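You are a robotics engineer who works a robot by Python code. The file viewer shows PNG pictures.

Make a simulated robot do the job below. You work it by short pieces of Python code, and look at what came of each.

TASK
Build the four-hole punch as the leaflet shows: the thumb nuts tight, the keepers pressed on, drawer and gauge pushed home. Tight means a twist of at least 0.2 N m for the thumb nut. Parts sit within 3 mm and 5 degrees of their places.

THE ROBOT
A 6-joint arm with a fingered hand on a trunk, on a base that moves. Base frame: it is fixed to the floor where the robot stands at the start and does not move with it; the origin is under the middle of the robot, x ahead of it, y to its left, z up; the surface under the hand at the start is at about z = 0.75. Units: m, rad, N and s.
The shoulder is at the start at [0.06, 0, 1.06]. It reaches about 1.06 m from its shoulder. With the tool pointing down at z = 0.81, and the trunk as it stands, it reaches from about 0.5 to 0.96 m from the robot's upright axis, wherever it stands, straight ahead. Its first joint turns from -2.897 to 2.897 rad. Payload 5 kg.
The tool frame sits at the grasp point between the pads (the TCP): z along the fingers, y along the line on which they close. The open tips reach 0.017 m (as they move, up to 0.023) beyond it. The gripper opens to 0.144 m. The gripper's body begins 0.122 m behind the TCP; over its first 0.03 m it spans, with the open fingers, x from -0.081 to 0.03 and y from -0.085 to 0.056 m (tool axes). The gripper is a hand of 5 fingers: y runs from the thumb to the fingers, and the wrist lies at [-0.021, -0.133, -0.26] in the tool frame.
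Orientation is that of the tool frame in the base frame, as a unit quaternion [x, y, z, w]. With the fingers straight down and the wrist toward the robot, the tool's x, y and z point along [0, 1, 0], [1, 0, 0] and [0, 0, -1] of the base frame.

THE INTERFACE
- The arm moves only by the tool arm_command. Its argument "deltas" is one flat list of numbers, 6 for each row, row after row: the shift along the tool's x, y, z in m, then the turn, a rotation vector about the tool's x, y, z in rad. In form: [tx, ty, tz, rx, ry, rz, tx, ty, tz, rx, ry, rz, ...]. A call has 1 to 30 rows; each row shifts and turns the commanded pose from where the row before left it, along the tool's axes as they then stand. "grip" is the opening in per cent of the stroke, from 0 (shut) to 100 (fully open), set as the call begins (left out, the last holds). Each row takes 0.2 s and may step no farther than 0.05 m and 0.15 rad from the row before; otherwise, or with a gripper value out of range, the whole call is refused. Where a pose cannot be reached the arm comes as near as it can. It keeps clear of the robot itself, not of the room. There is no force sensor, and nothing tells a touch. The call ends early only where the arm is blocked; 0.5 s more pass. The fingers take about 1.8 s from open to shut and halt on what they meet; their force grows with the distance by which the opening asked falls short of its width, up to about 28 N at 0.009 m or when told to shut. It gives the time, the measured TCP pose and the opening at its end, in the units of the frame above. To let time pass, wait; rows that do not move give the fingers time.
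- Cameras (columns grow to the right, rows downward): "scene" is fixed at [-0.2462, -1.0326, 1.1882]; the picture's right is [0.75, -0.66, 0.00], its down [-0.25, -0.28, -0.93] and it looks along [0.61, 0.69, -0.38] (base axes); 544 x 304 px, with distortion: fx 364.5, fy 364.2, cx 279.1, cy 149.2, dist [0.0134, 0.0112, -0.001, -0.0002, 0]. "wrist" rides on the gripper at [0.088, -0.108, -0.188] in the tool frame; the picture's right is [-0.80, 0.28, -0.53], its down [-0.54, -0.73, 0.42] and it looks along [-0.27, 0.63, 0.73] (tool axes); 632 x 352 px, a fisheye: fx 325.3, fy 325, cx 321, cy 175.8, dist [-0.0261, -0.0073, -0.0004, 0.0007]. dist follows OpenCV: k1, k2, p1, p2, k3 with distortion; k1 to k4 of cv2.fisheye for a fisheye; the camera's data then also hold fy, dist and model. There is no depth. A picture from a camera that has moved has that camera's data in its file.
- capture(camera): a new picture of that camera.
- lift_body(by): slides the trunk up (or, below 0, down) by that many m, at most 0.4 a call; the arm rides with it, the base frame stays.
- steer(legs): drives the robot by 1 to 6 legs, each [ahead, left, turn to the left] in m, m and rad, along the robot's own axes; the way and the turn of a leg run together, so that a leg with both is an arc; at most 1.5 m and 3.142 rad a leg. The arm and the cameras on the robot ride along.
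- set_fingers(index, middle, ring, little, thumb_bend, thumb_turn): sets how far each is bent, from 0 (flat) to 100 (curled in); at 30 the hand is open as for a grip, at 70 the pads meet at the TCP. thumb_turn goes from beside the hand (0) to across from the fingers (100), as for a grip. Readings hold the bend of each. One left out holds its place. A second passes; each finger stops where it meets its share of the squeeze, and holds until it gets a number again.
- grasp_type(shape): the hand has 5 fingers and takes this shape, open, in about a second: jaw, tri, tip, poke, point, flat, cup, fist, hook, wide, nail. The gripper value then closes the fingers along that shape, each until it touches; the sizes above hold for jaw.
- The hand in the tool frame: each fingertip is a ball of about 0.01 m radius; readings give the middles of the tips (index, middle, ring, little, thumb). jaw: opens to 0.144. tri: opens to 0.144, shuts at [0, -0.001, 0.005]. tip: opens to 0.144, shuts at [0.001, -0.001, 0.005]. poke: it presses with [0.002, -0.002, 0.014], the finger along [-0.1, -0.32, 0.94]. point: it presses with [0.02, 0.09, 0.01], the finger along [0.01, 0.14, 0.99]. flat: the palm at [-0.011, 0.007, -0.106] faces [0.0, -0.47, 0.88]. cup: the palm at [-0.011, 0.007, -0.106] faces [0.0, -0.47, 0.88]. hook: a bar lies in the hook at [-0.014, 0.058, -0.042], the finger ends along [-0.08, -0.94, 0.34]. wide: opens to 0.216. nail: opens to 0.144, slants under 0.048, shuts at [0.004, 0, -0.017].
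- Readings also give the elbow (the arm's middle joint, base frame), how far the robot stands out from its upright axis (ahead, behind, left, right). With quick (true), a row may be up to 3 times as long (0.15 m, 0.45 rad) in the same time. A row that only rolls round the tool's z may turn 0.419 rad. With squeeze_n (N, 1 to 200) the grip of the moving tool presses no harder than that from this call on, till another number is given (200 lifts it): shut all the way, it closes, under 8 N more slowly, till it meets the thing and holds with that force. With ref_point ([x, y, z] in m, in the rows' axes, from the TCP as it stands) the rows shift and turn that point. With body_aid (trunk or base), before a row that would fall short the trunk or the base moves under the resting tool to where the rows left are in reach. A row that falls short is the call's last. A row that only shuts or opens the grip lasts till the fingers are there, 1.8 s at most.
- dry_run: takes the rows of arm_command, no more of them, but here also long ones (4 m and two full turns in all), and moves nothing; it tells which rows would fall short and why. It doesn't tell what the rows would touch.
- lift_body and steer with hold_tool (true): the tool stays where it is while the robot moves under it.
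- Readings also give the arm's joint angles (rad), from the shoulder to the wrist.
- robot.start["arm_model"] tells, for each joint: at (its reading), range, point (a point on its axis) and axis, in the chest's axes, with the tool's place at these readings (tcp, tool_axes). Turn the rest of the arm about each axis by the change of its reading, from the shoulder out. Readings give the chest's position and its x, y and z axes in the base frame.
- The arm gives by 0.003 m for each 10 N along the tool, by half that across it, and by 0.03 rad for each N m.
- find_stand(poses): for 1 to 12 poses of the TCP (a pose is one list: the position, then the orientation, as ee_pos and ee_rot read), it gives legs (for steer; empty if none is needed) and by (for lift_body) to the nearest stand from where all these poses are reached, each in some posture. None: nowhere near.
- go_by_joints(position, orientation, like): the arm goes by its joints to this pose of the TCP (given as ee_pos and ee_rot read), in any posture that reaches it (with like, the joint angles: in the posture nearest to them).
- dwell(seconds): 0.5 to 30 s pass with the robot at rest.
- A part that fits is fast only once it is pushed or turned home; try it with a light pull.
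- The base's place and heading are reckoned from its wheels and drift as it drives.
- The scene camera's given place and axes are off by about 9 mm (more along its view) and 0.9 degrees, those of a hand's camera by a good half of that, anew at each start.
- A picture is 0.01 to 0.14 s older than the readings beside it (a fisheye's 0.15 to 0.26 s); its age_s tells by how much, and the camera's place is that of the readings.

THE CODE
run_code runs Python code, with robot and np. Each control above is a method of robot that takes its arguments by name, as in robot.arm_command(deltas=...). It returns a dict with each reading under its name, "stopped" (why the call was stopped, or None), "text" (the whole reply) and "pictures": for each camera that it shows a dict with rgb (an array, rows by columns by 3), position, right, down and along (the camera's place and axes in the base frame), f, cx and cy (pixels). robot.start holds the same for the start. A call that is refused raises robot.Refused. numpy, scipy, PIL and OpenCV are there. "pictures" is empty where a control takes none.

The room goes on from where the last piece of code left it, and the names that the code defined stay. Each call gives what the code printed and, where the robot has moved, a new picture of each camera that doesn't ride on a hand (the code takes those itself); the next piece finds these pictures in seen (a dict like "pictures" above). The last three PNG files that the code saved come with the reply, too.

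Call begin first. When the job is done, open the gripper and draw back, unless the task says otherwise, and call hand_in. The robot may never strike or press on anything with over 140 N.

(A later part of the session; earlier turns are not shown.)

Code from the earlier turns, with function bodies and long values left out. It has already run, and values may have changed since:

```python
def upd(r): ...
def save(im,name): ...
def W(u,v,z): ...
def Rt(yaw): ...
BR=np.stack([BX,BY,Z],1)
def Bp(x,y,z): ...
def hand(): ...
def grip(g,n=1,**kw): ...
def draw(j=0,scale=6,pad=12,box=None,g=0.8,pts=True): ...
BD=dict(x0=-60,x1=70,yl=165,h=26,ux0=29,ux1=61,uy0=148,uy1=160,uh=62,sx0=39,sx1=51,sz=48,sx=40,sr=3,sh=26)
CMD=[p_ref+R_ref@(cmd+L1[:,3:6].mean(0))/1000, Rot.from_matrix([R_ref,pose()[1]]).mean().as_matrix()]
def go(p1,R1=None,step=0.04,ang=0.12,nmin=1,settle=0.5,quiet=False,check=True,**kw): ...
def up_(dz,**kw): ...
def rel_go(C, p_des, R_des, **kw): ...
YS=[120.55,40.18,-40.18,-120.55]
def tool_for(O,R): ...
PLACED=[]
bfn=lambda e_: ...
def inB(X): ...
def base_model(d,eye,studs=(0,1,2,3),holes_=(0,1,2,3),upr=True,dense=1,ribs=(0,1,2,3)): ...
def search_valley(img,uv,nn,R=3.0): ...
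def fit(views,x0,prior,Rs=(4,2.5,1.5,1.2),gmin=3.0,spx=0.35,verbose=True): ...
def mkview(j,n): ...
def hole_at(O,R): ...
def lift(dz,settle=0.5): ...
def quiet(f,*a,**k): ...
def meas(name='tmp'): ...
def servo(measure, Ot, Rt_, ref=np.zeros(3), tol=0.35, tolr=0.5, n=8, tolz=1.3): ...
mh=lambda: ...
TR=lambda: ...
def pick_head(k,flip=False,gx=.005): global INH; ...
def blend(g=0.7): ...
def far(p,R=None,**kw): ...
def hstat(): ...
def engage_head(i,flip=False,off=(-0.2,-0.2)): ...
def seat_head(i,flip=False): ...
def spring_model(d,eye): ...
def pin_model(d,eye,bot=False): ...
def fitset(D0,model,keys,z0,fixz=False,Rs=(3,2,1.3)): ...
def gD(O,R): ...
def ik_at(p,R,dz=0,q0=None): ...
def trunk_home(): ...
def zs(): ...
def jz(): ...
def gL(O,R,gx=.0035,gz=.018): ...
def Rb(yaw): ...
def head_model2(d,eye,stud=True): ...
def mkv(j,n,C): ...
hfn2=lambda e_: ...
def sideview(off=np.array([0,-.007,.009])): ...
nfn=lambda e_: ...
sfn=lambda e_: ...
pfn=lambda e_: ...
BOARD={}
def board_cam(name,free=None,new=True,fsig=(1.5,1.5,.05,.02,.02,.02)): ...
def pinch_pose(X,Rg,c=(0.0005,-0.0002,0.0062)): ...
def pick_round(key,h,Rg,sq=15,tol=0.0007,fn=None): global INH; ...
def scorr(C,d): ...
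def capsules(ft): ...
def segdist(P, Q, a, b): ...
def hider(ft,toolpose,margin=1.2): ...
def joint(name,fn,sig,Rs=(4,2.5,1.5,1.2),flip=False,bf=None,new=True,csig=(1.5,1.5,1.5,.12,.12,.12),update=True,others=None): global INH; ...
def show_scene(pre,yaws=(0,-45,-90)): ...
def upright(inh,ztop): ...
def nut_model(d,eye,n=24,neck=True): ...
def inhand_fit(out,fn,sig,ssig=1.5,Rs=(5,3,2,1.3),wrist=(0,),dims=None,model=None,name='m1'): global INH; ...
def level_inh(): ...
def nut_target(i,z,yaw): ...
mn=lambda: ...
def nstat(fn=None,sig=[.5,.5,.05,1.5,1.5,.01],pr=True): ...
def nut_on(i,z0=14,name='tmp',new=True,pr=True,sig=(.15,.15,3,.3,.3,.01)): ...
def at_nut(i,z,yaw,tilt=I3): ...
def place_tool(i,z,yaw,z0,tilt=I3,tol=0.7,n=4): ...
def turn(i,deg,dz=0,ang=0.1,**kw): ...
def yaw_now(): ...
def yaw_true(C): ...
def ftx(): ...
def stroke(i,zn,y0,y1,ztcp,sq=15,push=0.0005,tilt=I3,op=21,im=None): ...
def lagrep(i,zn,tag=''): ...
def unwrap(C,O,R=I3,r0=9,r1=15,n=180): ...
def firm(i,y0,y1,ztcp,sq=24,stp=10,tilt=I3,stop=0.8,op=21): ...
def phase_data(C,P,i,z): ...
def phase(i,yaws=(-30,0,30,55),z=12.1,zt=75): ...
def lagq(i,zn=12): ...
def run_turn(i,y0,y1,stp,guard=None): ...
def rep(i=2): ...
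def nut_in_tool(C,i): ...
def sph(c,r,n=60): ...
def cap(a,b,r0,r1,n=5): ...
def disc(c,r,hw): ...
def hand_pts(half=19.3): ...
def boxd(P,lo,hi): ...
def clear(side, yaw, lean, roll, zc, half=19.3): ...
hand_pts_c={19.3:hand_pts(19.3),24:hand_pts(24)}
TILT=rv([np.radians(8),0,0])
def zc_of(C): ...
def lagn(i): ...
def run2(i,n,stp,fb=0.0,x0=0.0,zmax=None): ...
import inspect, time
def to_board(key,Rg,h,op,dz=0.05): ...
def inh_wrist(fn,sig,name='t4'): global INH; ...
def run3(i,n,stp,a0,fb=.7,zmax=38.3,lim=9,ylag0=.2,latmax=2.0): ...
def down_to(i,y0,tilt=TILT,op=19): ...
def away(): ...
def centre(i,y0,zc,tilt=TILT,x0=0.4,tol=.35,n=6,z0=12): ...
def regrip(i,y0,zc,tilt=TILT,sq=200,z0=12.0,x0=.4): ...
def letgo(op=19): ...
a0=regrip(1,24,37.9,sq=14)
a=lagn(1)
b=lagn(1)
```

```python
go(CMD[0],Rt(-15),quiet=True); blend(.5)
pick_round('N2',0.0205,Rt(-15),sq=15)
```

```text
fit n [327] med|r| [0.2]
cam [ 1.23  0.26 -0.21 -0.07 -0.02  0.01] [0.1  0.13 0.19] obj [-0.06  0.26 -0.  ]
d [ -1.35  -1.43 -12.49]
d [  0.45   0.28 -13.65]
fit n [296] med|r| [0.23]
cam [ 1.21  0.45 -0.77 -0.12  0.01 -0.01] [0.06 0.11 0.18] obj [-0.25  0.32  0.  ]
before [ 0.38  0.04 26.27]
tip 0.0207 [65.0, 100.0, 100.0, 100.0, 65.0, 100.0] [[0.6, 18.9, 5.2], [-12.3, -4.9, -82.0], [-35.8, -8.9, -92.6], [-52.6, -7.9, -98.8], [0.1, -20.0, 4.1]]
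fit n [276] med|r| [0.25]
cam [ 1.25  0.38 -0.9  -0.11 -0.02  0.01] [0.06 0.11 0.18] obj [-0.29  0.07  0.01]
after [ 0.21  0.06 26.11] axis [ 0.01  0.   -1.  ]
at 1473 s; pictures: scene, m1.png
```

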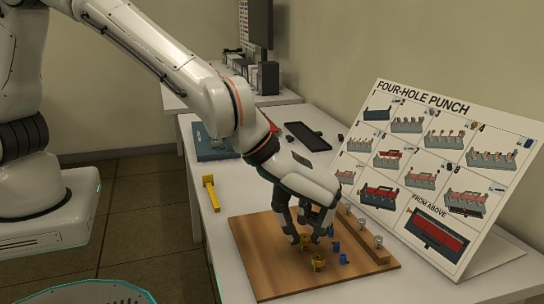

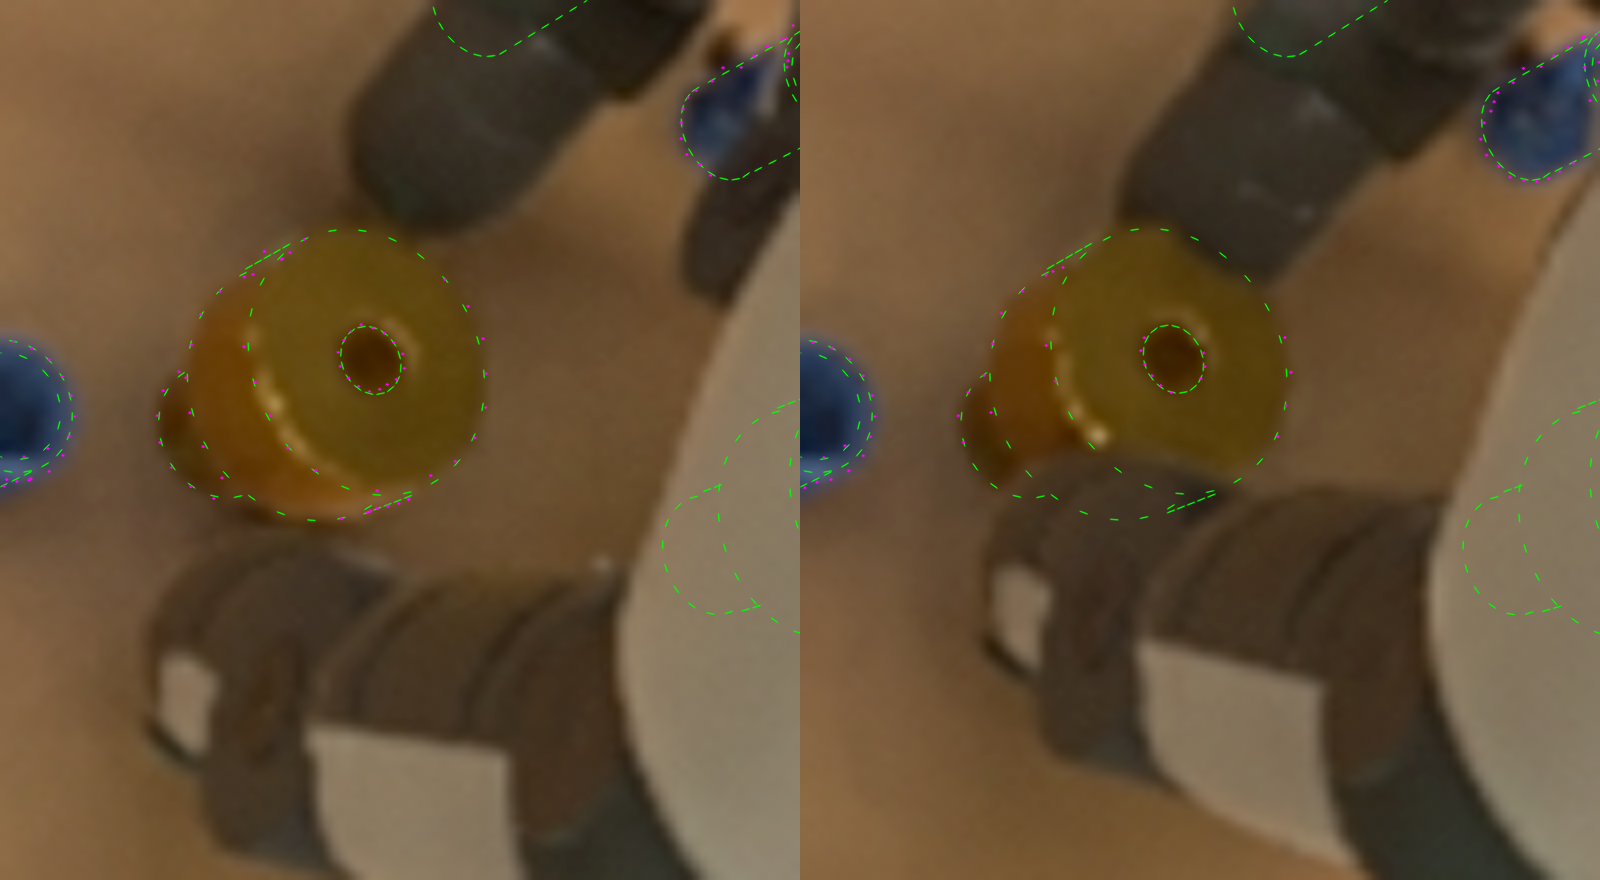

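```python
del BOARD['N2']
lift(0.015); blend(.7); up_(0.04,quiet=True); trunk_home(); inh_wrist(nfn,[1,1,.3,2,2,.01]); save(draw(0,8,box=(270,200,370,310)),'m1')
print(hand_pts_c.keys())
for side in (1,-1):
  for lean,roll,zc in ((0,0,42),(0,8,39),(-10*side,8,39),(10*side,8,39),(20*side,8,39),(-20*side,8,39)):
    for half in hand_pts_c:
        print(side,lean,roll,zc,half,[int(round(clear(side,y,lean,roll,zc,half)[0])) for y in range(60,-61,-10)], round(min(clear(side,y,lean,roll,zc,half)[1] for y in range(30,-31,-10)),1))
```

```text
fit n [48] med|r| [0.21]
in tool [-0.25 -0.31 26.11] [ 0.03  0.02 -1.  ] [-0.58 -0.13 -0.01 -0.36  1.81 -0.  ] [0.33 0.32 0.28 0.58 0.72 0.01]
dict_keys([19.3, 24])
1 0 0 42 19.3 [-6, -6, -3, 0, 5, 10, 14, 13, 9, 6, 1, -2, -5] 1.8
1 0 0 42 24 [-6, -6, -4, 1, 5, 10, 15, 14, 10, 5, 2, -2, -6] 1.8
1 0 8 39 19.3 [-6, -6, -4, 0, 5, 10, 14, 13, 9, 6, 2, -2, -5] 2.2
1 0 8 39 24 [-6, -6, -4, 0, 5, 10, 15, 13, 9, 6, 2, -2, -5] 2.8
1 -10 8 39 19.3 [-6, -6, -6, -2, 2, 7, 11, 8, 5, 2, -2, -5, -6] 1.9
1 -10 8 39 24 [-6, -6, -6, -1, 3, 8, 13, 9, 4, 2, -1, -4, -6] 2.6
1 10 8 39 19.3 [-6, -6, -3, 1, 6, 11, 15, 14, 10, 7, 4, 0, -3] 1.9
1 10 8 39 24 [-6, -5, -4, 1, 6, 12, 16, 15, 11, 7, 2, -1, -4] 2.6
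1 20 8 39 19.3 [-6, -5, -3, 1, 7, 12, 15, 14, 11, 7, 4, 1, -2] 1.5
1 20 8 39 24 [-6, -6, -3, 2, 7, 11, 15, 15, 11, 7, 3, 0, -3] 2.2
1 -20 8 39 19.3 [-6, -6, -6, -4, 0, 4, 7, 2, 0, -1, -5, -6, -6] 1.5
1 -20 8 39 24 [-6, -6, -5, -3, 0, 6, 10, 5, 0, -2, -4, -5, -6] 2.2
-1 0 0 42 19.3 [-5, -2, 1, 6, 9, 11, 7, 4, 2, 0, 0, -4, -6] 1.8
-1 0 0 42 24 [-5, -2, 2, 5, 10, 11, 7, 4, 2, 0, 0, -4, -6] 1.8
-1 0 8 39 19.3 [-5, -2, 1, 6, 9, 8, 5, 1, -1, -4, -4, -4, -6] 2.2
-1 0 8 39 24 [-6, -2, 1, 6, 9, 8, 5, 1, -1, -4, -4, -4, -6] 2.8
-1 10 8 39 19.3 [-6, -5, -1, 2, 5, 2, -1, -2, -4, -4, -4, -5, -6] 1.9
-1 10 8 39 24 [-6, -4, -1, 2, 4, 2, -1, -2, -4, -4, -4, -5, -6] 2.6
-1 -10 8 39 19.3 [-3, 0, 4, 7, 10, 14, 11, 6, 2, -1, -3, -3, -6] 1.9
-1 -10 8 39 24 [-4, -1, 3, 6, 11, 15, 11, 6, 2, -1, -3, -3, -6] 2.6
-1 -20 8 39 19.3 [-2, 1, 4, 7, 11, 14, 15, 10, 6, 2, 0, -3, -5] 1.5
-1 -20 8 39 24 [-4, 0, 3, 7, 11, 15, 15, 10, 6, 2, 0, -3, -6] 2.2
-1 20 8 39 19.3 [-6, -5, -4, -1, -1, -3, -4, -5, -6, -5, -6, -6, -6] 1.5
-1 20 8 39 24 [-6, -6, -4, -2, -1, -3, -4, -5, -6, -5, -6, -6, -6] 2.2
at 1477 s; pictures: scene, m1.png
```

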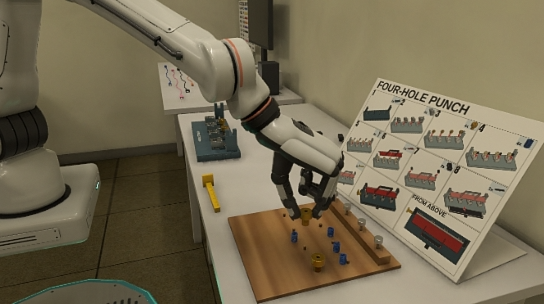

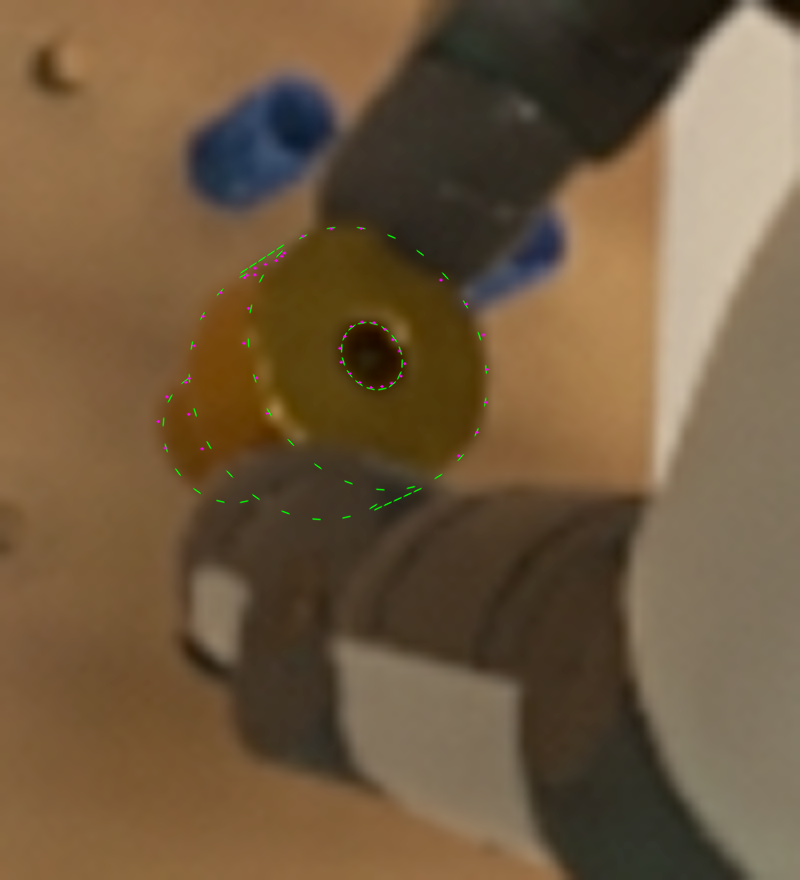

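```python
up_(0.95-CMD[0][2],quiet=True); far(W(0.34,-0.6,0.98),quiet=True); out=show_scene('n2',yaws=(0,-45)); x=inhand_fit(out,nfn,[1,1,.3,2,2,.01],wrist=(0,1)); far(W(0.34,-0.6,0.98),Rt(-15),quiet=True)
```

```text
fit n [57, 27, 48, 45] med|r| [0.2, 0.11, 0.41, 0.39]
in tool [ 0.55  0.01 26.11] axis [ 0.01  0.02 -1.  ] sd [0.17 0.24 0.27 0.32 0.32 0.01] scene off [-1.54  0.09  2.15]
go err [-3.7 -0.9  0. ] [ 0.26 -0.    0.04]
at 1487 s; pictures: scene, m1.png
```

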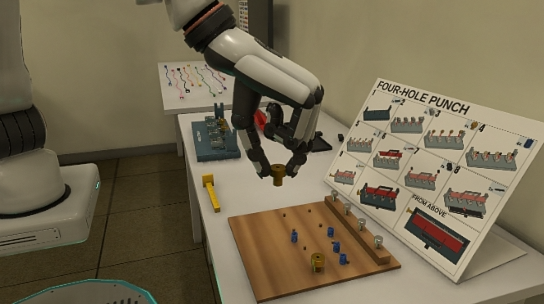

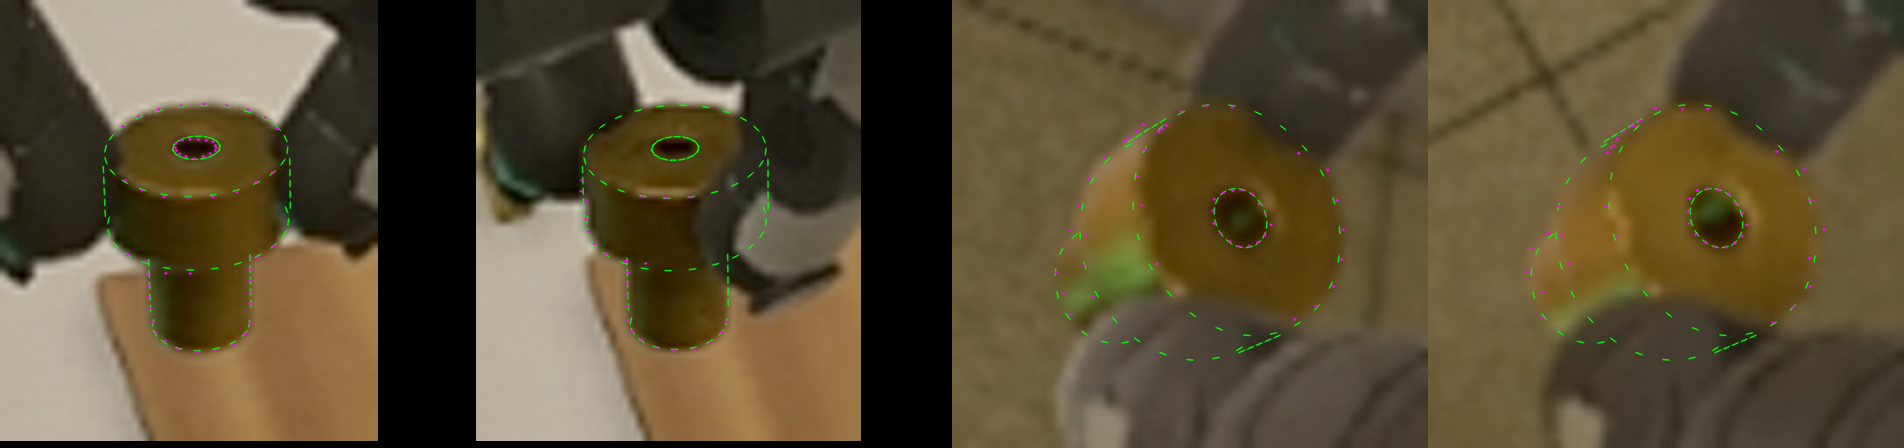

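```python
INH=level_inh(); INH=(INH[0]+[-0.0002,0,0],INH[1])
far(W(0.38,-0.2,0.95),Rb(0),quiet=True)
i=0
p,R=tool_for(*nut_target(i,75,5)); far(np.r_[p[:2],0.94],R,quiet=True); far(p,R)
C,O2,R2=joint('tmp',nfn,[.03,.03,.03,.03,.03,.01],update=False)
p,R=tool_for(*nut_target(i,55,5)); rel_go(C,p,R,step=.01)
C,O2,R2=joint('tmp',nfn,[.03,.03,.03,.03,.03,.01],update=False)
p,R=tool_for(*nut_target(i,36,5)); rel_go(C,p,R,step=.01)
C,O2,R2=servo(mn,*nut_target(i,29.5,5)); save(draw(0,5,box=(200,150,420,330)),'m1')
```

```text
go err [-1.9  3.8 -0.3] [ 0.02  0.1  -0.07]
go err [ 4.1  1.7 -0.5] [ 0.02  0.1  -0.07]
fit n [335] med|r| [0.19]
cam corr [ 0.92  0.71  0.24  0.06 -0.01  0.02] sd [0.12 0.09 0.19]
in tool [ 0.35  0.01 26.11] axis [ 0.01  0.01 -1.  ] | on base [ 43.97 124.14  75.39] [ 0.    0.01 94.92] sd [0.03 0.03 0.03 0.03 0.03 0.01]
go err [ 1.5 -2.1  0.2] [ 0.    0.04 -0.1 ]
fit n [334] med|r| [0.21]
cam corr [ 0.68  0.43 -0.7   0.02  0.03  0.04] sd [0.09 0.07 0.16]
in tool [ 0.35  0.02 26.11] axis [ 0.01  0.01 -1.  ] | on base [ 41.83 119.07  54.12] [-0.01  0.09 94.92] sd [0.03 0.03 0.03 0.03 0.03 0.01]
go err [ 3.  -1.5  0.4] [-0.2   0.14  0.23]
 servo err [-1.34 -1.04 -6.48] [ 0.16 -0.08 -0.43]
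 servo err [ 0.69 -0.58 -1.19] [-0.29  0.02  0.08]
 servo err [-0.28  0.52 -0.72] [-0.29  0.05  0.09]
 servo err [-0.11  0.96 -0.06] [ 0.29 -0.1   0.07]
 servo err [-0.16 -0.13  0.57] [ 0.32 -0.13  0.06]
at 1505 s; pictures: scene, m1.png
```

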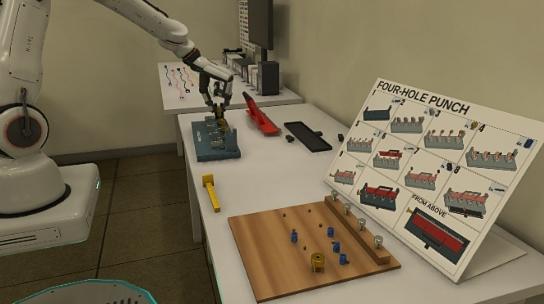

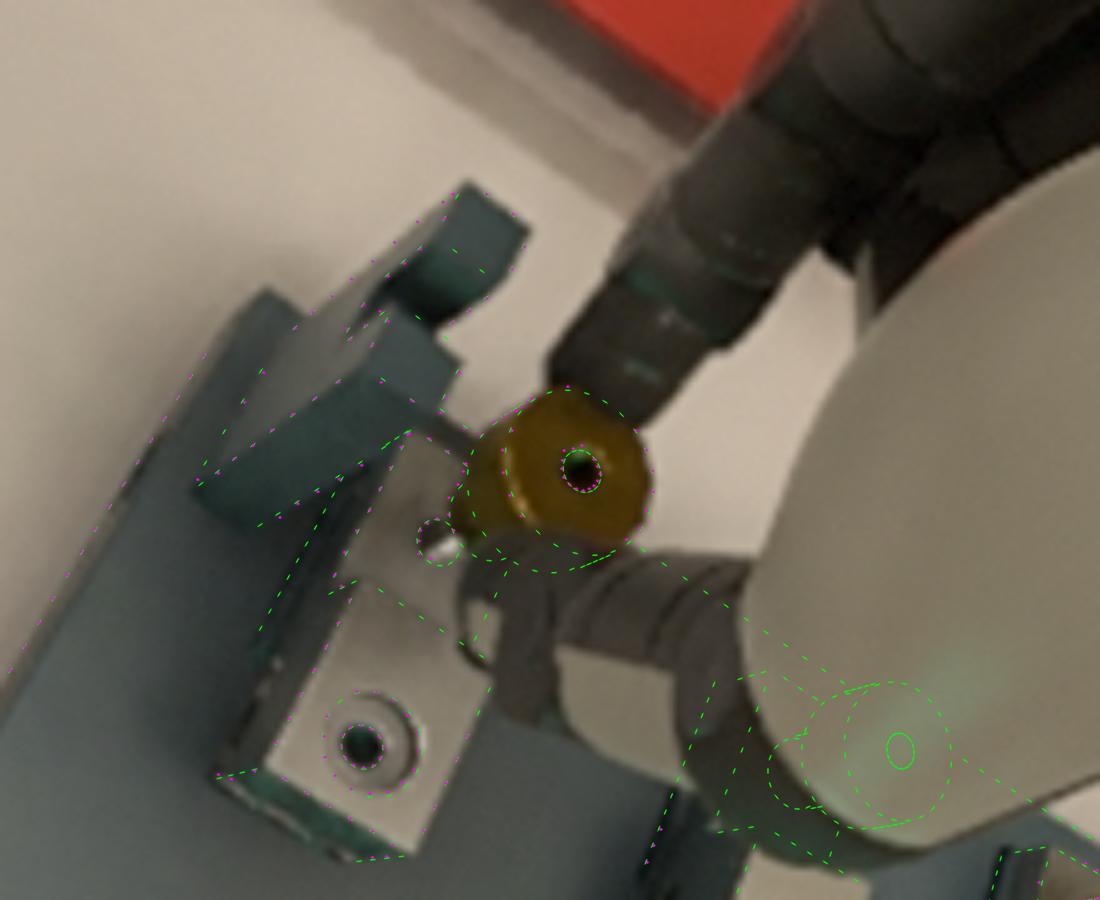

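```python
def sink(ztar,steps,fn=None,lim=1.5):
    C,o,l0=nstat(fn)
    while o[2]>ztar+0.35:
        lift(-min(steps,o[2]-ztar)/1000); C,o,l=nstat(fn)
        if l[2]-l0[2]>lim: print('resist'); break
    return o
o=sink(15.5,2.5)
save(draw(0,5,box=(200,150,420,330)),'m1')
```

```text
rigid [ 41.32 120.66  28.96] fit [ 41.5  120.83  28.96] axis [-0.    0.01] true-cmd [2.77 0.32 0.89] jz -105.1 [  2.   18.3   4.8   1.2 -20.1   4.2]
rigid [ 41.12 120.82  26.32] fit [ 41.3  121.09  26.32] axis [-0.    0.01] true-cmd [2.58 0.46 0.75] jz -106.0 [  2.   18.3   4.8   1.2 -20.1   4.2]
rigid [ 40.93 120.79  24.16] fit [ 41.17 120.68  24.16] axis [-0.    0.02] true-cmd [2.39 0.43 1.09] jz -105.0 [  2.   18.3   4.8   1.2 -20.1   4.2]
rigid [ 40.82 120.84  21.32] fit [ 41.   120.54  21.32] axis [-0.    0.03] true-cmd [2.27 0.48 0.75] jz -107.9 [  2.   18.3   4.8   1.2 -20.1   4.2]
rigid [ 41.24 120.84  19.22] fit [ 41.48 120.55  19.22] axis [-0.    0.03] true-cmd [2.69 0.49 1.15] jz -106.2 [  2.   18.3   4.8   1.2 -20.1   4.2]
rigid [ 40.68 120.12  15.77] fit [ 40.95 120.12  15.77] axis [0.01 0.  ] true-cmd [ 2.12 -0.24  0.2 ] jz -106.5 [  1.3  19.1   4.7   0.7 -19.    4.3]
at 1511 s; pictures: scene, m1.png
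```

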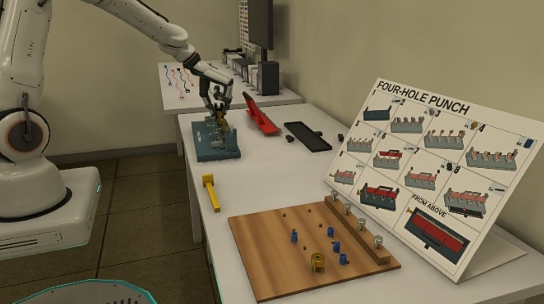

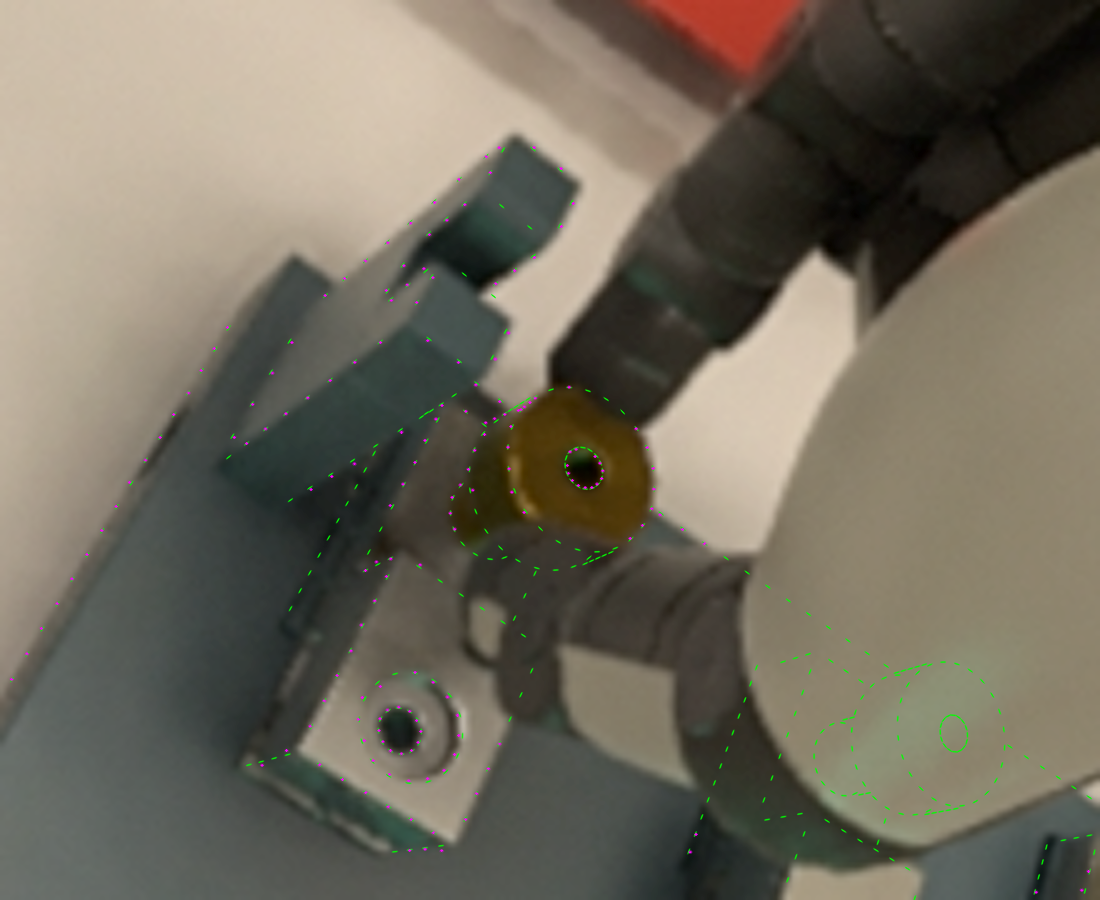

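```python
i=0
lift(-0.0004); turn(i,-36,ang=.1); C,zn=nut_on(i,15.5); letgo(20); C,zn=nut_on(i,15.5)
def short(i,zn,y0,y1,tilt,sq=13,op=19,zmin=38.4,dzc=26.0):
    turn(i,y0-yaw_now(),ang=.15); zc=max(zmin,zn+dzc); z1=quiet(centre,i,y0,zc,tilt,0.2,tol=.6,n=4,z0=zn); a0=lagn(i)
    grip(0,squeeze_n=sq); turn(i,y1-y0,ang=.1); a=lagn(i); grip(op); upd(robot.dwell(seconds=.5)); b=lagn(i); blend(.6)
    print('z %.2f start'%z1,a0[:3],'end',a[:3],'lag',a[3:6]-b[3:6],'twist %.2f Nm'%(np.radians(a[6]-b[6])/.03),'tips',a[7:]); return z1,a,b
go(*at_nut(i,42,-31,TILT),quiet=True); blend(.6)
for k in range(4): zn,a,b=short(i,zn,22,-34,TILT)
C,z_=nut_on(i,zn); save(draw(0,5,box=(200,150,420,330)),'m1')
```

```text
nut z 16.12 +- 0.31 xy [0.1  0.06] | tcp [ 40.7  120.43  41.76] yaw -30.9 true-cmd [2.36 0.2  0.48]
nut z 16.01 +- 0.31 xy [0.12 0.07] | tcp [ 41.38 120.63  41.79] yaw -30.7 true-cmd [ 0.69  1.2  -0.03]
z 16.00 start [ 0.29  0.71 41.64] end [-0.39 -0.27 41.02] lag [-1.    0.9  -0.76] twist -0.14 Nm tips [ 1.3 -0.7]
z 15.67 start [-0.17  0.04 41.78] end [ 0.83  0.38 41.85] lag [-0.42  0.25 -0.93] twist 0.01 Nm tips [ 1.9 -0.2]
z 15.43 start [ 0.37  0.2  42.51] end [ 0.36  0.15 42.23] lag [-0.79  0.51  0.4 ] twist -0.10 Nm tips [1.1 0. ]
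z 15.44 start [ 0.08 -0.01 41.32] end [-0.41 -0.78 40.73] lag [-0.38 -0.55  0.25] twist -0.05 Nm tips [1.2 0.7]
nut z 15.69 +- 0.39 xy [0.02 0.02] | tcp [ 43.37 120.06  40.48] yaw -33.8 true-cmd [ 0.88  1.42 -0.37]
at 1560 s; pictures: scene, m1.png
```

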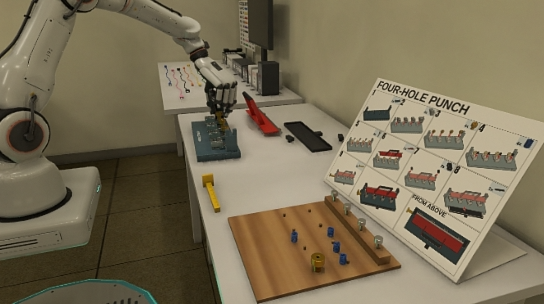

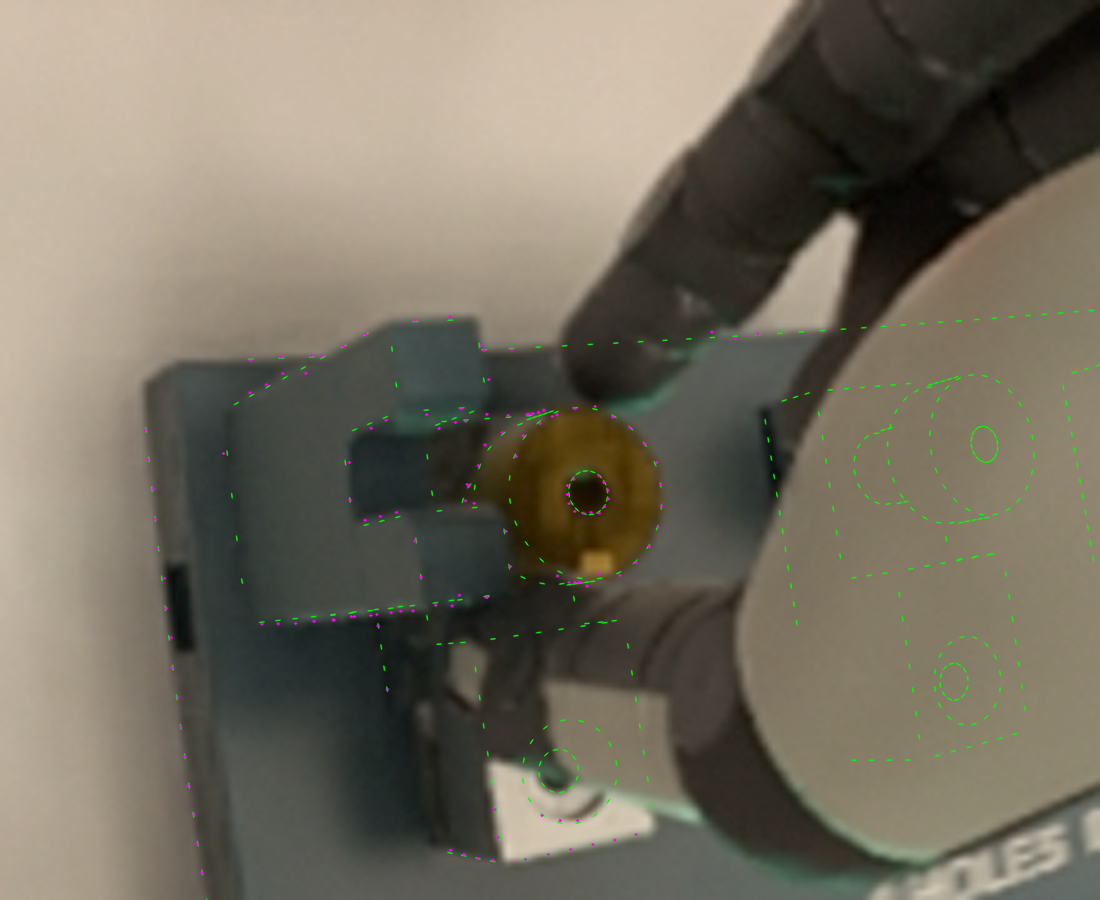

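```python
def strokes(i,zn,n,y0,y1,tilt,**kw):
    for k in range(n):
        z1,a,b=short(i,zn,y0,y1,tilt,**kw); zn=0.5*(zn-0.13)+0.5*z1
        if np.radians(a[6]-b[6])/.03>0.2 or abs(a[0])>2.5: print('stop'); break
    return zn
t0=time.time(); zn=strokes(0,15.3,12,22,-34,TILT); print(zn,time.time()-t0)
```

```text
z 15.49 start [ 0.24  1.57 40.99] end [-0.71  0.71 40.71] lag [-0.29  0.01  0.07] twist -0.03 Nm tips [1.3 0.4]
z 15.28 start [ 0.45  0.69 40.79] end [ 0.08  0.25 40.21] lag [-0.42  0.38 -1.03] twist -0.02 Nm tips [ 1.  -0.1]
z 15.02 start [ 0.29  1.26 41.09] end [-0.26 -0.8  40.52] lag [-0.6   0.34 -0.48] twist -0.05 Nm tips [0.6 0.5]
z 14.98 start [-0.27 -0.18 40.8 ] end [-0.7  -0.65 40.26] lag [-0.47  0.1  -0.2 ] twist -0.12 Nm tips [ 1.2 -0.6]
z 14.81 start [-0.33  0.55 41.15] end [-0.12  0.11 41.18] lag [-0.31 -0.83  0.35] twist -0.13 Nm tips [ 0.5 -0.7]
z 14.75 start [-0.48  0.94 41.14] end [-0.11  0.69 40.79] lag [ 0.02 -0.29  0.11] twist 0.00 Nm tips [ 0.9 -1.6]
z 14.70 start [-0.31  1.49 40.87] end [-0.68  0.58 40.14] lag [-0.02 -0.36  0.5 ] twist -0.02 Nm tips [ 1.4 -0.2]
z 14.53 start [ 0.12  0.32 40.52] end [-0.27 -0.77 40.35] lag [-0.91 -0.83  0.06] twist 0.01 Nm tips [ 0.8 -1.3]
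z 14.27 start [ 0.62  0.8  40.16] end [-0.02  0.86 40.07] lag [-0.3   0.05 -0.15] twist -0.02 Nm tips [ 1.7 -1. ]
go err [-1.3 -3.2 -0.9] [-0.32  0.08 -0.39]
z 14.25 start [ 0.35  1.47 40.56] end [ 0.74  0.26 40.23] lag [-0.36 -0.3  -0.56] twist -0.07 Nm tips [0.5 0. ]
z 14.04 start [ 0.16  1.3  39.55] end [-0.37  0.47 39.22] lag [-0.14 -0.16 -0.79] twist 0.00 Nm tips [0.9 0.9]
z 14.07 start [-0.24  1.14 40.23] end [ 0.03 -0.38 39.64] lag [-0.41  0.51 -0.21] twist -0.03 Nm tips [0.3 0.4]
14.006947141408016 272.4755756855011
at 1681 s; pictures: scene
```

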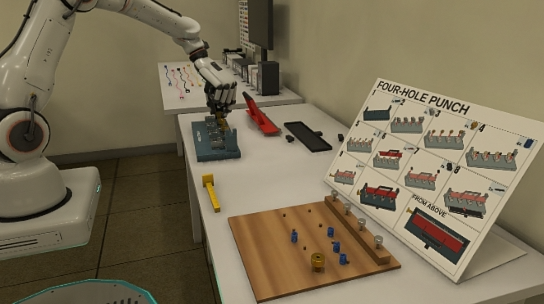

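```python
zn=strokes(0,zn,14,22,-34,TILT); print(zn)
```

```text
z 13.91 start [ 0.42  1.56 39.63] end [ 0.53  0.33 39.9 ] lag [-0.17 -0.34  0.22] twist 0.03 Nm tips [0.8 1.4]
z 13.91 start [-0.44  1.37 39.24] end [-0.4   0.44 39.41] lag [-0.14 -0.15  0.51] twist 0.04 Nm tips [1.3 0.2]
z 13.62 start [ 0.65 -0.7  40.2 ] end [-0.9  -0.74 39.45] lag [-0.64 -0.27  0.11] twist 0.00 Nm tips [ 0.3 -1.1]
z 13.35 start [ 0.14  1.14 39.48] end [-0.55  0.56 39.29] lag [-0.56 -0.54 -0.14] twist -0.10 Nm tips [1.4 0.8]
z 13.39 start [ 0.52  1.   39.75] end [-0.21  0.28 39.09] lag [-0.52 -0.48  0.45] twist -0.01 Nm tips [0.9 0.2]
z 13.30 start [-0.33 -0.17 39.38] end [ 0.33 -0.14 38.96] lag [-0.1  -0.49  0.69] twist -0.00 Nm tips [0.5 0.1]
z 13.06 start [ 0.43  1.11 38.54] end [ 0.85 -0.05 38.35] lag [-0.46 -0.34 -0.65] twist -0.02 Nm tips [0.5 0.1]
z 12.86 start [ 0.13  0.88 38.96] end [ 0.59 -0.15 38.05] lag [-0.72 -0.67 -0.  ] twist -0.05 Nm tips [ 1.1 -0.2]
z 12.86 start [ 0.8   0.93 38.26] end [-0.1  -0.05 38.11] lag [ 0.12  0.52 -0.74] twist 0.03 Nm tips [0.6 2.4]
z 12.81 start [-0.26  0.92 38.25] end [-0.16 -0.33 37.57] lag [-0.63  0.6   0.13] twist -0.14 Nm tips [ 1.7 -0.2]
z 12.64 start [ 0.14  1.17 38.41] end [-0.84  0.04 38.16] lag [-1.02 -0.05 -0.16] twist -0.06 Nm tips [ 1.  -1.1]
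z 12.55 start [-0.02  0.43 38.85] end [-0.25  0.31 38.6 ] lag [-0.87  0.65  0.09] twist -0.15 Nm tips [ 1.5 -1.5]
z 12.51 start [-0.27  0.29 38.37] end [-0.61 -0.04 37.44] lag [-0.98 -0.22 -0.14] twist -0.05 Nm tips [ 0.8 -0.1]
z 12.22 start [ 0.13  0.54 38.35] end [-0.64  0.46 38.14] lag [-0.29  0.38 -0.33] twist -0.06 Nm tips [ 1.6 -0.2]
12.273280914457949
at 1820 s; pictures: scene
```

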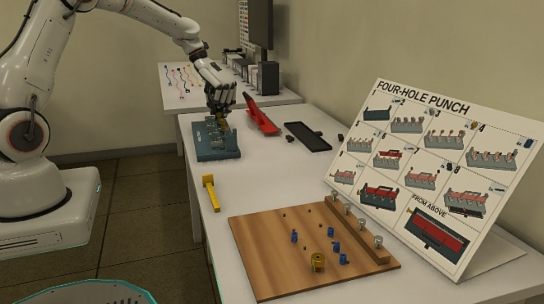

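```python
def strokes(i,zn,n,y0,y1,tilt,tw=0.1,**kw):
    for k in range(n):
        z1,a,b=short(i,zn,y0,y1,tilt,**kw); zn=0.5*(zn-0.1)+0.5*z1
        if np.radians(a[6]-b[6])/.03>tw or abs(a[0])>2: print('stop'); break
    return zn
zn=strokes(0,zn,6,22,-34,TILT,sq=15,zmin=38.6); print(zn)
```

```text
z 12.29 start [-0.03  0.83 38.92] end [-0.5   0.44 38.36] lag [-1.01  0.61  0.1 ] twist -0.11 Nm tips [ 1.2 -1.1]
z 12.16 start [ 0.4   0.64 38.82] end [-0.58 -0.15 39.36] lag [-0.08  0.17  0.5 ] twist 0.15 Nm tips [ 0.7 -0.3]
stop
12.14685455442382
at 1840 s; pictures: scene
```

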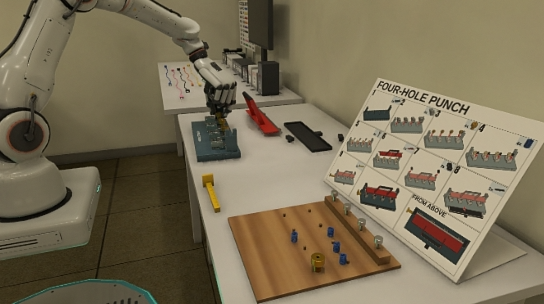

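```python
a0=regrip(0,22,38.0,sq=15); L=run3(0,14,4,a0); a=lagn(0); grip(19); upd(robot.dwell(seconds=.5)); b=lagn(0); blend(.7); print('springback Nm',np.radians(a[6]-b[6])/.03)
```

```text
zn 11.83 
free [ 0.8   0.93 37.86  0.61 -0.76  0.05 -0.22 -0.1  -0.7 ] 
soft [ 0.65  1.09 38.35  0.76 -0.99  0.55 -0.24  1.2   0.5 ] 
held [ 0.67  0.46 37.79  0.74 -0.29 -0.02 -0.25  1.2   0.5 ]
   yaw   nut x     y   pinch z  lag x      y      z   yawlag  idx   thumb
[[ 18.     0.4    0.51  38.35   0.95  -0.51   0.55  -0.02   1.2   -0.6 ]
 [ 14.     0.55  -0.21  37.93   0.48   0.17   0.17  -0.07   0.7   -1.2 ]
 [ 10.     0.56  -0.61  37.49   0.07   0.56  -0.27   0.19   0.7   -1.  ]
 [  6.     0.05  -0.17  37.65   0.11   0.09  -0.11   0.16   0.7   -1.3 ]
 [  2.     0.02  -0.49  37.73   0.05   0.38  -0.03   0.4    0.7   -1.3 ]
 [ -2.    -0.2   -0.73  37.79   0.19   0.59   0.03   0.23   0.7    0.5 ]
 [ -6.     0.04  -0.49  37.67   0.03   0.37  -0.08   0.52   0.7    1.1 ]
 [-10.    -0.35  -0.42  37.63   0.33   0.29  -0.13   0.48   0.7    1.1 ]
 [-14.    -0.47  -0.16  37.93   0.62   0.03   0.17   0.29   0.7    0.6 ]
 [-18.    -0.26  -0.22  37.65   0.68   0.08  -0.1    0.25   0.7    0.8 ]
 [-22.     0.21  -0.31  37.69   0.33   0.15  -0.07   0.14   0.7    0.8 ]
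 [-26.    -0.05  -0.2   38.01   0.4   -0.01   0.25   0.37   0.7    0.  ]
 [-30.    -0.38  -0.1   38.05   0.71  -0.15   0.3    0.28   0.7    0.  ]
 [-34.    -0.56  -0.15  38.03   1.09  -0.12   0.27   0.13   0.8    0.  ]]
springback Nm 0.09234453648989788
at 1864 s; pictures: scene
```

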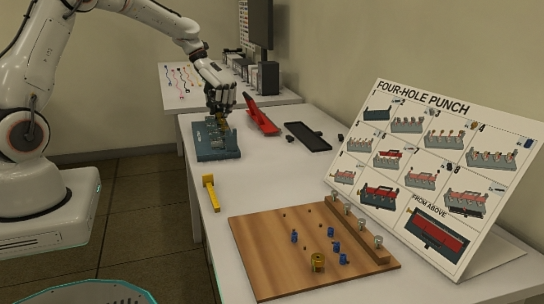

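```python
def final(i,y0,n,zc=38.0,tilt=TILT,stp=3):
    a0=regrip(i,y0,zc,tilt=tilt,sq=14); L=run3(i,2,3,a0); grip(0,n=2,squeeze_n=200); print(lagn(i)); L=run3(i,n,stp,a0,zmax=zc+.4)
    a=lagn(i); grip(19); upd(robot.dwell(seconds=.5)); b=lagn(i); blend(.7); print(b,'springback Nm',np.radians(a[6]-b[6])/.03)
final(0,22,14)
```

```text
zn 12.02 
free [ 0.74  1.28 37.93 -0.44  0.28 -1.88  0.12 -0.2  -0.3 ] 
soft [ 0.67  1.51 38.18 -0.37  0.02 -1.62  0.12  0.2   0.7 ] 
held [ 0.71  1.12 38.03 -0.41  0.43 -1.78  0.12  1.    0.7 ]
   yaw   nut x     y   pinch z  lag x      y      z   yawlag  idx   thumb
[[19.    0.48  1.17 38.38 -0.16  0.29 -1.42  0.34  1.   -1.3 ]
 [16.    0.07  1.02 37.95 -0.05  0.48 -1.77  0.46  1.   -1.3 ]]
[-0.04  1.14 37.97  0.05  0.35 -1.75  0.06  0.1  -0.9 ]
   yaw   nut x     y   pinch z  lag x      y      z   yawlag  idx   thumb
[[ 13.     0.63   0.84  37.82  -0.57   0.65  -1.91   0.35   2.3   -0.9 ]
 [ 10.     0.42   0.87  37.8   -0.79   0.65  -1.92   0.51   2.4   -1.2 ]
 [  7.     0.7    0.33  37.69  -1.32   1.22  -2.03   0.67   3.3   -0.6 ]
 [  4.     0.64   0.56  37.79  -1.71   0.99  -1.93   0.65   3.1   -1.5 ]
 [  1.     0.32   0.58  37.79  -1.81   1.05  -1.94   0.55   3.1    0.8 ]
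 [ -2.     0.25   0.43  37.77  -1.9    1.26  -1.96   0.54   0.3    4.2 ]
 [ -5.    -0.37   0.6   37.74  -1.42   1.18  -1.99   0.47   0.3    2.8 ]
 [ -8.    -0.76   0.74  37.79  -0.74   1.1   -1.94   0.62   0.9    2.  ]
 [-11.    -0.96   0.6   38.09   0.02   1.29  -1.63   0.51   0.9    1.  ]
 [-14.    -0.73   0.57  37.89   0.51   1.42  -1.83   0.45   0.9    1.  ]
 [-17.    -0.74   0.61  37.94   1.08   1.35  -1.78   0.56   0.9    1.  ]
 [-20.    -0.69   0.7   38.07   1.12   1.23  -1.65   0.65   0.9    1.  ]
 [-23.    -1.37   0.81  37.72   1.84   1.1   -2.     0.73   0.9    0.2 ]
 [-26.    -1.69   0.72  37.92   2.2    1.15  -1.8    0.89   0.9   -1.5 ]]
[ 0.45  1.32 37.07  0.09  0.72 -2.65  0.29 -0.3  -0.1 ] springback Nm 0.3528242943538691
at 1888 s; pictures: scene
```

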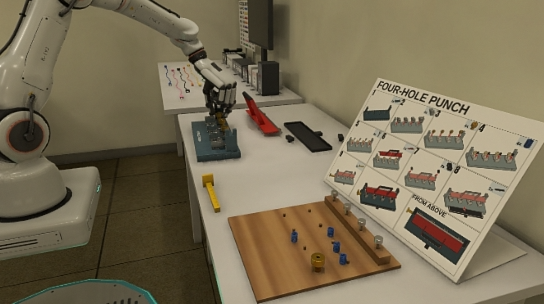

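```python
lift(0.0015); final(0,22,14,zc=38.5)
```

```text
zn 11.95 
free [ 0.44  1.32 38.12  0.88 -1.24 -0.43 -0.06  1.1  -0.1 ] 
soft [ 0.14  1.56 37.91  1.17 -1.44 -0.64  0.01  1.1  -0.6 ] 
held [ 0.03  1.6  37.99  1.29 -1.5  -0.56  0.04 -0.3  -0.8 ]
   yaw   nut x     y   pinch z  lag x      y      z   yawlag  idx   thumb
[[19.    0.06  1.23 38.43  1.2  -1.26 -0.12  0.23 -0.1  -0.8 ]
 [16.    0.07  0.77 38.09  1.1  -0.83 -0.33  0.19  1.5  -1.9 ]]
[10.23 -1.44 38.8  -9.11  1.07  0.38 -1.41 20.9   1.9 ]
guard
   yaw   nut x     y   pinch z  lag x      y      z   yawlag  idx   thumb
[[ 13.    -1.66   0.53  37.48   2.8   -0.57  -0.94  -0.25   7.7   -9.5 ]
 [ 10.    -1.27   0.13  37.5    2.32  -0.27  -0.92   0.12   5.8   -9.9 ]
 [  7.    -1.84  -0.39  37.43   2.85   0.21  -0.99  -0.17   5.8  -10.3 ]
 [  4.    -2.32  -0.23  37.43   3.29   0.01  -0.99   0.08   5.8  -11.9 ]
 [  1.    -2.68  -0.3   37.58   3.59   0.02  -0.84  -0.05   7.3  -12.4 ]
 [ -2.    -4.88  -0.42  37.9    5.72   0.    -0.52   0.22   2.5  -15.3 ]]
[ 0.5   0.52 38.12  0.38 -0.92 -0.3  -0.18  1.4  -1.4 ] springback Nm 0.2342865901319177
at 1912 s; pictures: scene
```

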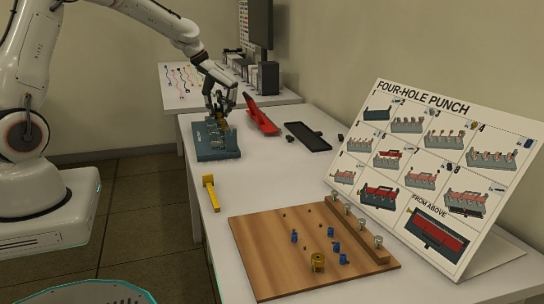

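```python
C=joint('tmp',None,None); C,zn=nut_on(0,12); save(draw(0,5,box=(200,150,420,330)),'m1')
def final(i,y0,n,zc=38.0,tilt=TILT,stp=3,sqs=(17,20,23,26),x0=.6):
    a0=regrip(i,y0,zc,tilt=tilt,sq=14,x0=x0); ok=True
    for s in sqs:
        grip(0,squeeze_n=s); a=lagn(i); print(s,a)
        if abs(a[7])>4.5 or abs(a[8])>4.5 or abs(a[0])>2.5: ok=False; print('abort'); break
    if ok: L=run3(i,n,stp,a0,zmax=zc+.4)
    a=lagn(i); grip(19); upd(robot.dwell(seconds=.5)); b=lagn(i); blend(.7); print(b,'springback Nm',np.radians(a[6]-b[6])/.03)
zn=strokes(0,12,1,22,-34,TILT,sq=15,zmin=38.4)
```

```text
fit n [332] med|r| [0.24]
cam corr [ 1.    1.02 -0.15  0.05 -0.06 -0.16] sd [0.04 0.07 0.15]
nut z 12.16 +- 0.36 xy [-0.09 -0.02] | tcp [ 41.31 120.03  38.14] yaw -2.2 true-cmd [-0.02  0.81  0.59]
z 11.91 start [-0.25  1.1  38.6 ] end [-1.27  0.71 39.6 ] lag [0.46 0.76 1.18] twist 0.30 Nm tips [ 0.8 -2.8]
stop
at 1923 s; pictures: scene, m1.png
```

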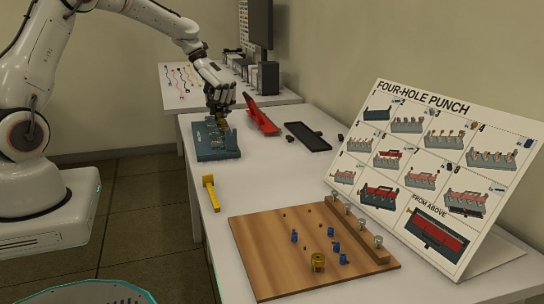

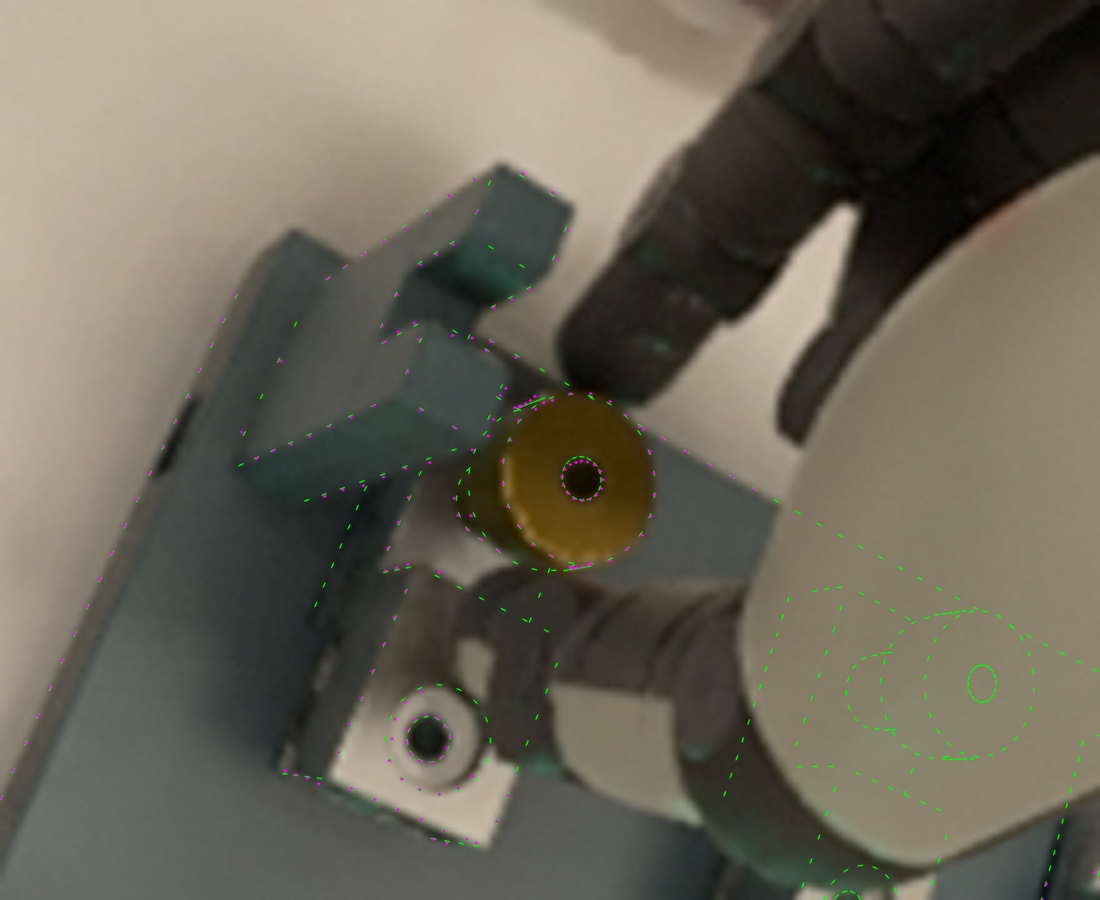

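```python
for k in range(2): z1,a,b=short(0,12,14,-24,TILT,sq=19,zmin=38.4); print(a,b)
```

```text
z 12.09 start [ 0.27  1.49 38.04] end [ 0.57  0.28 37.96] lag [0.27 0.11 0.39] twist 0.14 Nm tips [ 1.1 -2.9]
[ 0.57  0.28 37.96  0.4   0.48  0.18 -0.01  1.1  -2.9 ] [ 0.84  0.44 37.57  0.13  0.38 -0.21 -0.25  1.   -3.3 ]
z 12.07 start [-0.37  1.69 37.97] end [-0.87 -0.14 38.7 ] lag [0.2  0.8  0.07] twist 0.12 Nm tips [ 0.4 -1.5]
[-0.87 -0.14 38.7   2.18  0.94  0.13 -0.15  0.4  -1.5 ] [-0.66  0.68 38.63  1.97  0.14  0.06 -0.35  1.4  -2.5 ]
at 1940 s; pictures: scene
```

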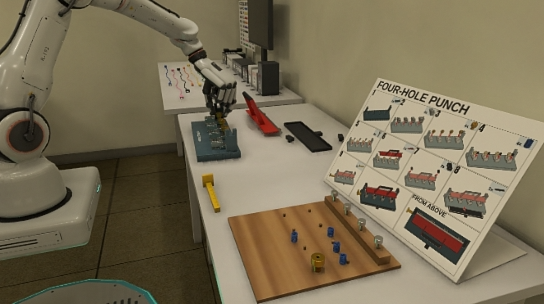

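```python
lift(0.002); hand(); final(0,18,15,zc=38.8,sqs=(17,20,23))
```

```text
tip 0.0259 [61.0, 94.0, 97.0, 97.0, 63.0, 100.0] [[-0.7, 23.6, 5.7], [-12.2, -6.1, -68.7], [-35.2, -10.2, -82.7], [-51.9, -10.8, -89.8], [-1.3, -25.0, 4.1]]
zn 12.11 
free [ 0.66  1.56 39.48  1.55  0.38  0.73 -0.08  0.   -1.3 ] 
soft [ 0.55  0.62 39.03  1.66  1.37  0.27 -0.08 -0.8   0.1 ] 
held [ 0.4   0.8  39.21  1.81  1.16  0.45 -0.03  0.9  -0.6 ]
17 [ 0.72  0.77 38.96  1.49  1.23  0.2  -0.03  2.    0.8 ]
20 [ 0.66  0.72 39.04  1.55  1.27  0.28 -0.03  1.6  -1.3 ]
23 [ 0.3   0.85 39.06  1.9   1.14  0.3   0.04  1.6  -1.3 ]
   yaw   nut x     y   pinch z  lag x      y      z   yawlag  idx   thumb
[[ 15.2    0.39   0.78  38.89   1.88   1.12   0.13   0.37   1.6   -1.3 ]
 [ 12.2    0.56   0.53  38.7    1.51   1.25  -0.06  -0.07   1.6   -1.8 ]
 [  9.2    0.63   0.31  38.47   1.09   1.4   -0.28  -0.08   1.6   -1.9 ]
 [  6.2    0.49   0.23  38.58   0.84   1.37  -0.17   0.25   1.6   -1.9 ]
 [  3.2    2.76   0.46  38.65  -1.72   1.07  -0.1   -0.17   1.6   -0.7 ]
 [  0.2    3.17   0.68  38.74  -2.04   0.79  -0.02   0.12   1.6   -0.8 ]
 [ -2.8    2.68   0.45  38.82  -1.54   0.99   0.06   0.28   1.1   -1.6 ]
 [ -5.8    3.47   0.25  39.07  -2.31   1.06   0.32   0.04   1.1   -1.1 ]
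 [ -8.8    2.89   0.26  39.01  -1.69   0.99   0.25   0.04   1.1   -1.1 ]
 [-11.8    1.34   0.58  39.64  -0.13   0.51   0.88  -0.15   0.3    6.2 ]
 [-14.8    0.32   0.76  39.17   0.93   0.3    0.85  -0.16   0.3    4.4 ]
 [-17.8   -0.6    0.9   39.64   1.65   0.02   1.32  -0.15   0.3    2.9 ]
 [-20.8   -1.35   0.96  39.08   2.84  -0.08   1.2   -0.13   0.3    0.8 ]
 [-23.8   -1.7    0.88  39.37   3.2   -0.14   1.48  -0.01   0.3    0.2 ]
 [-26.8   -2.15   0.48  39.41   3.67   0.17   1.69   0.11   0.9   -1.7 ]]
[-0.87  0.66 37.56  2.42  0.27 -0.16  0.05 -0.2  -1.  ] springback Nm 0.04263923816105656
at 1968 s; pictures: scene
```

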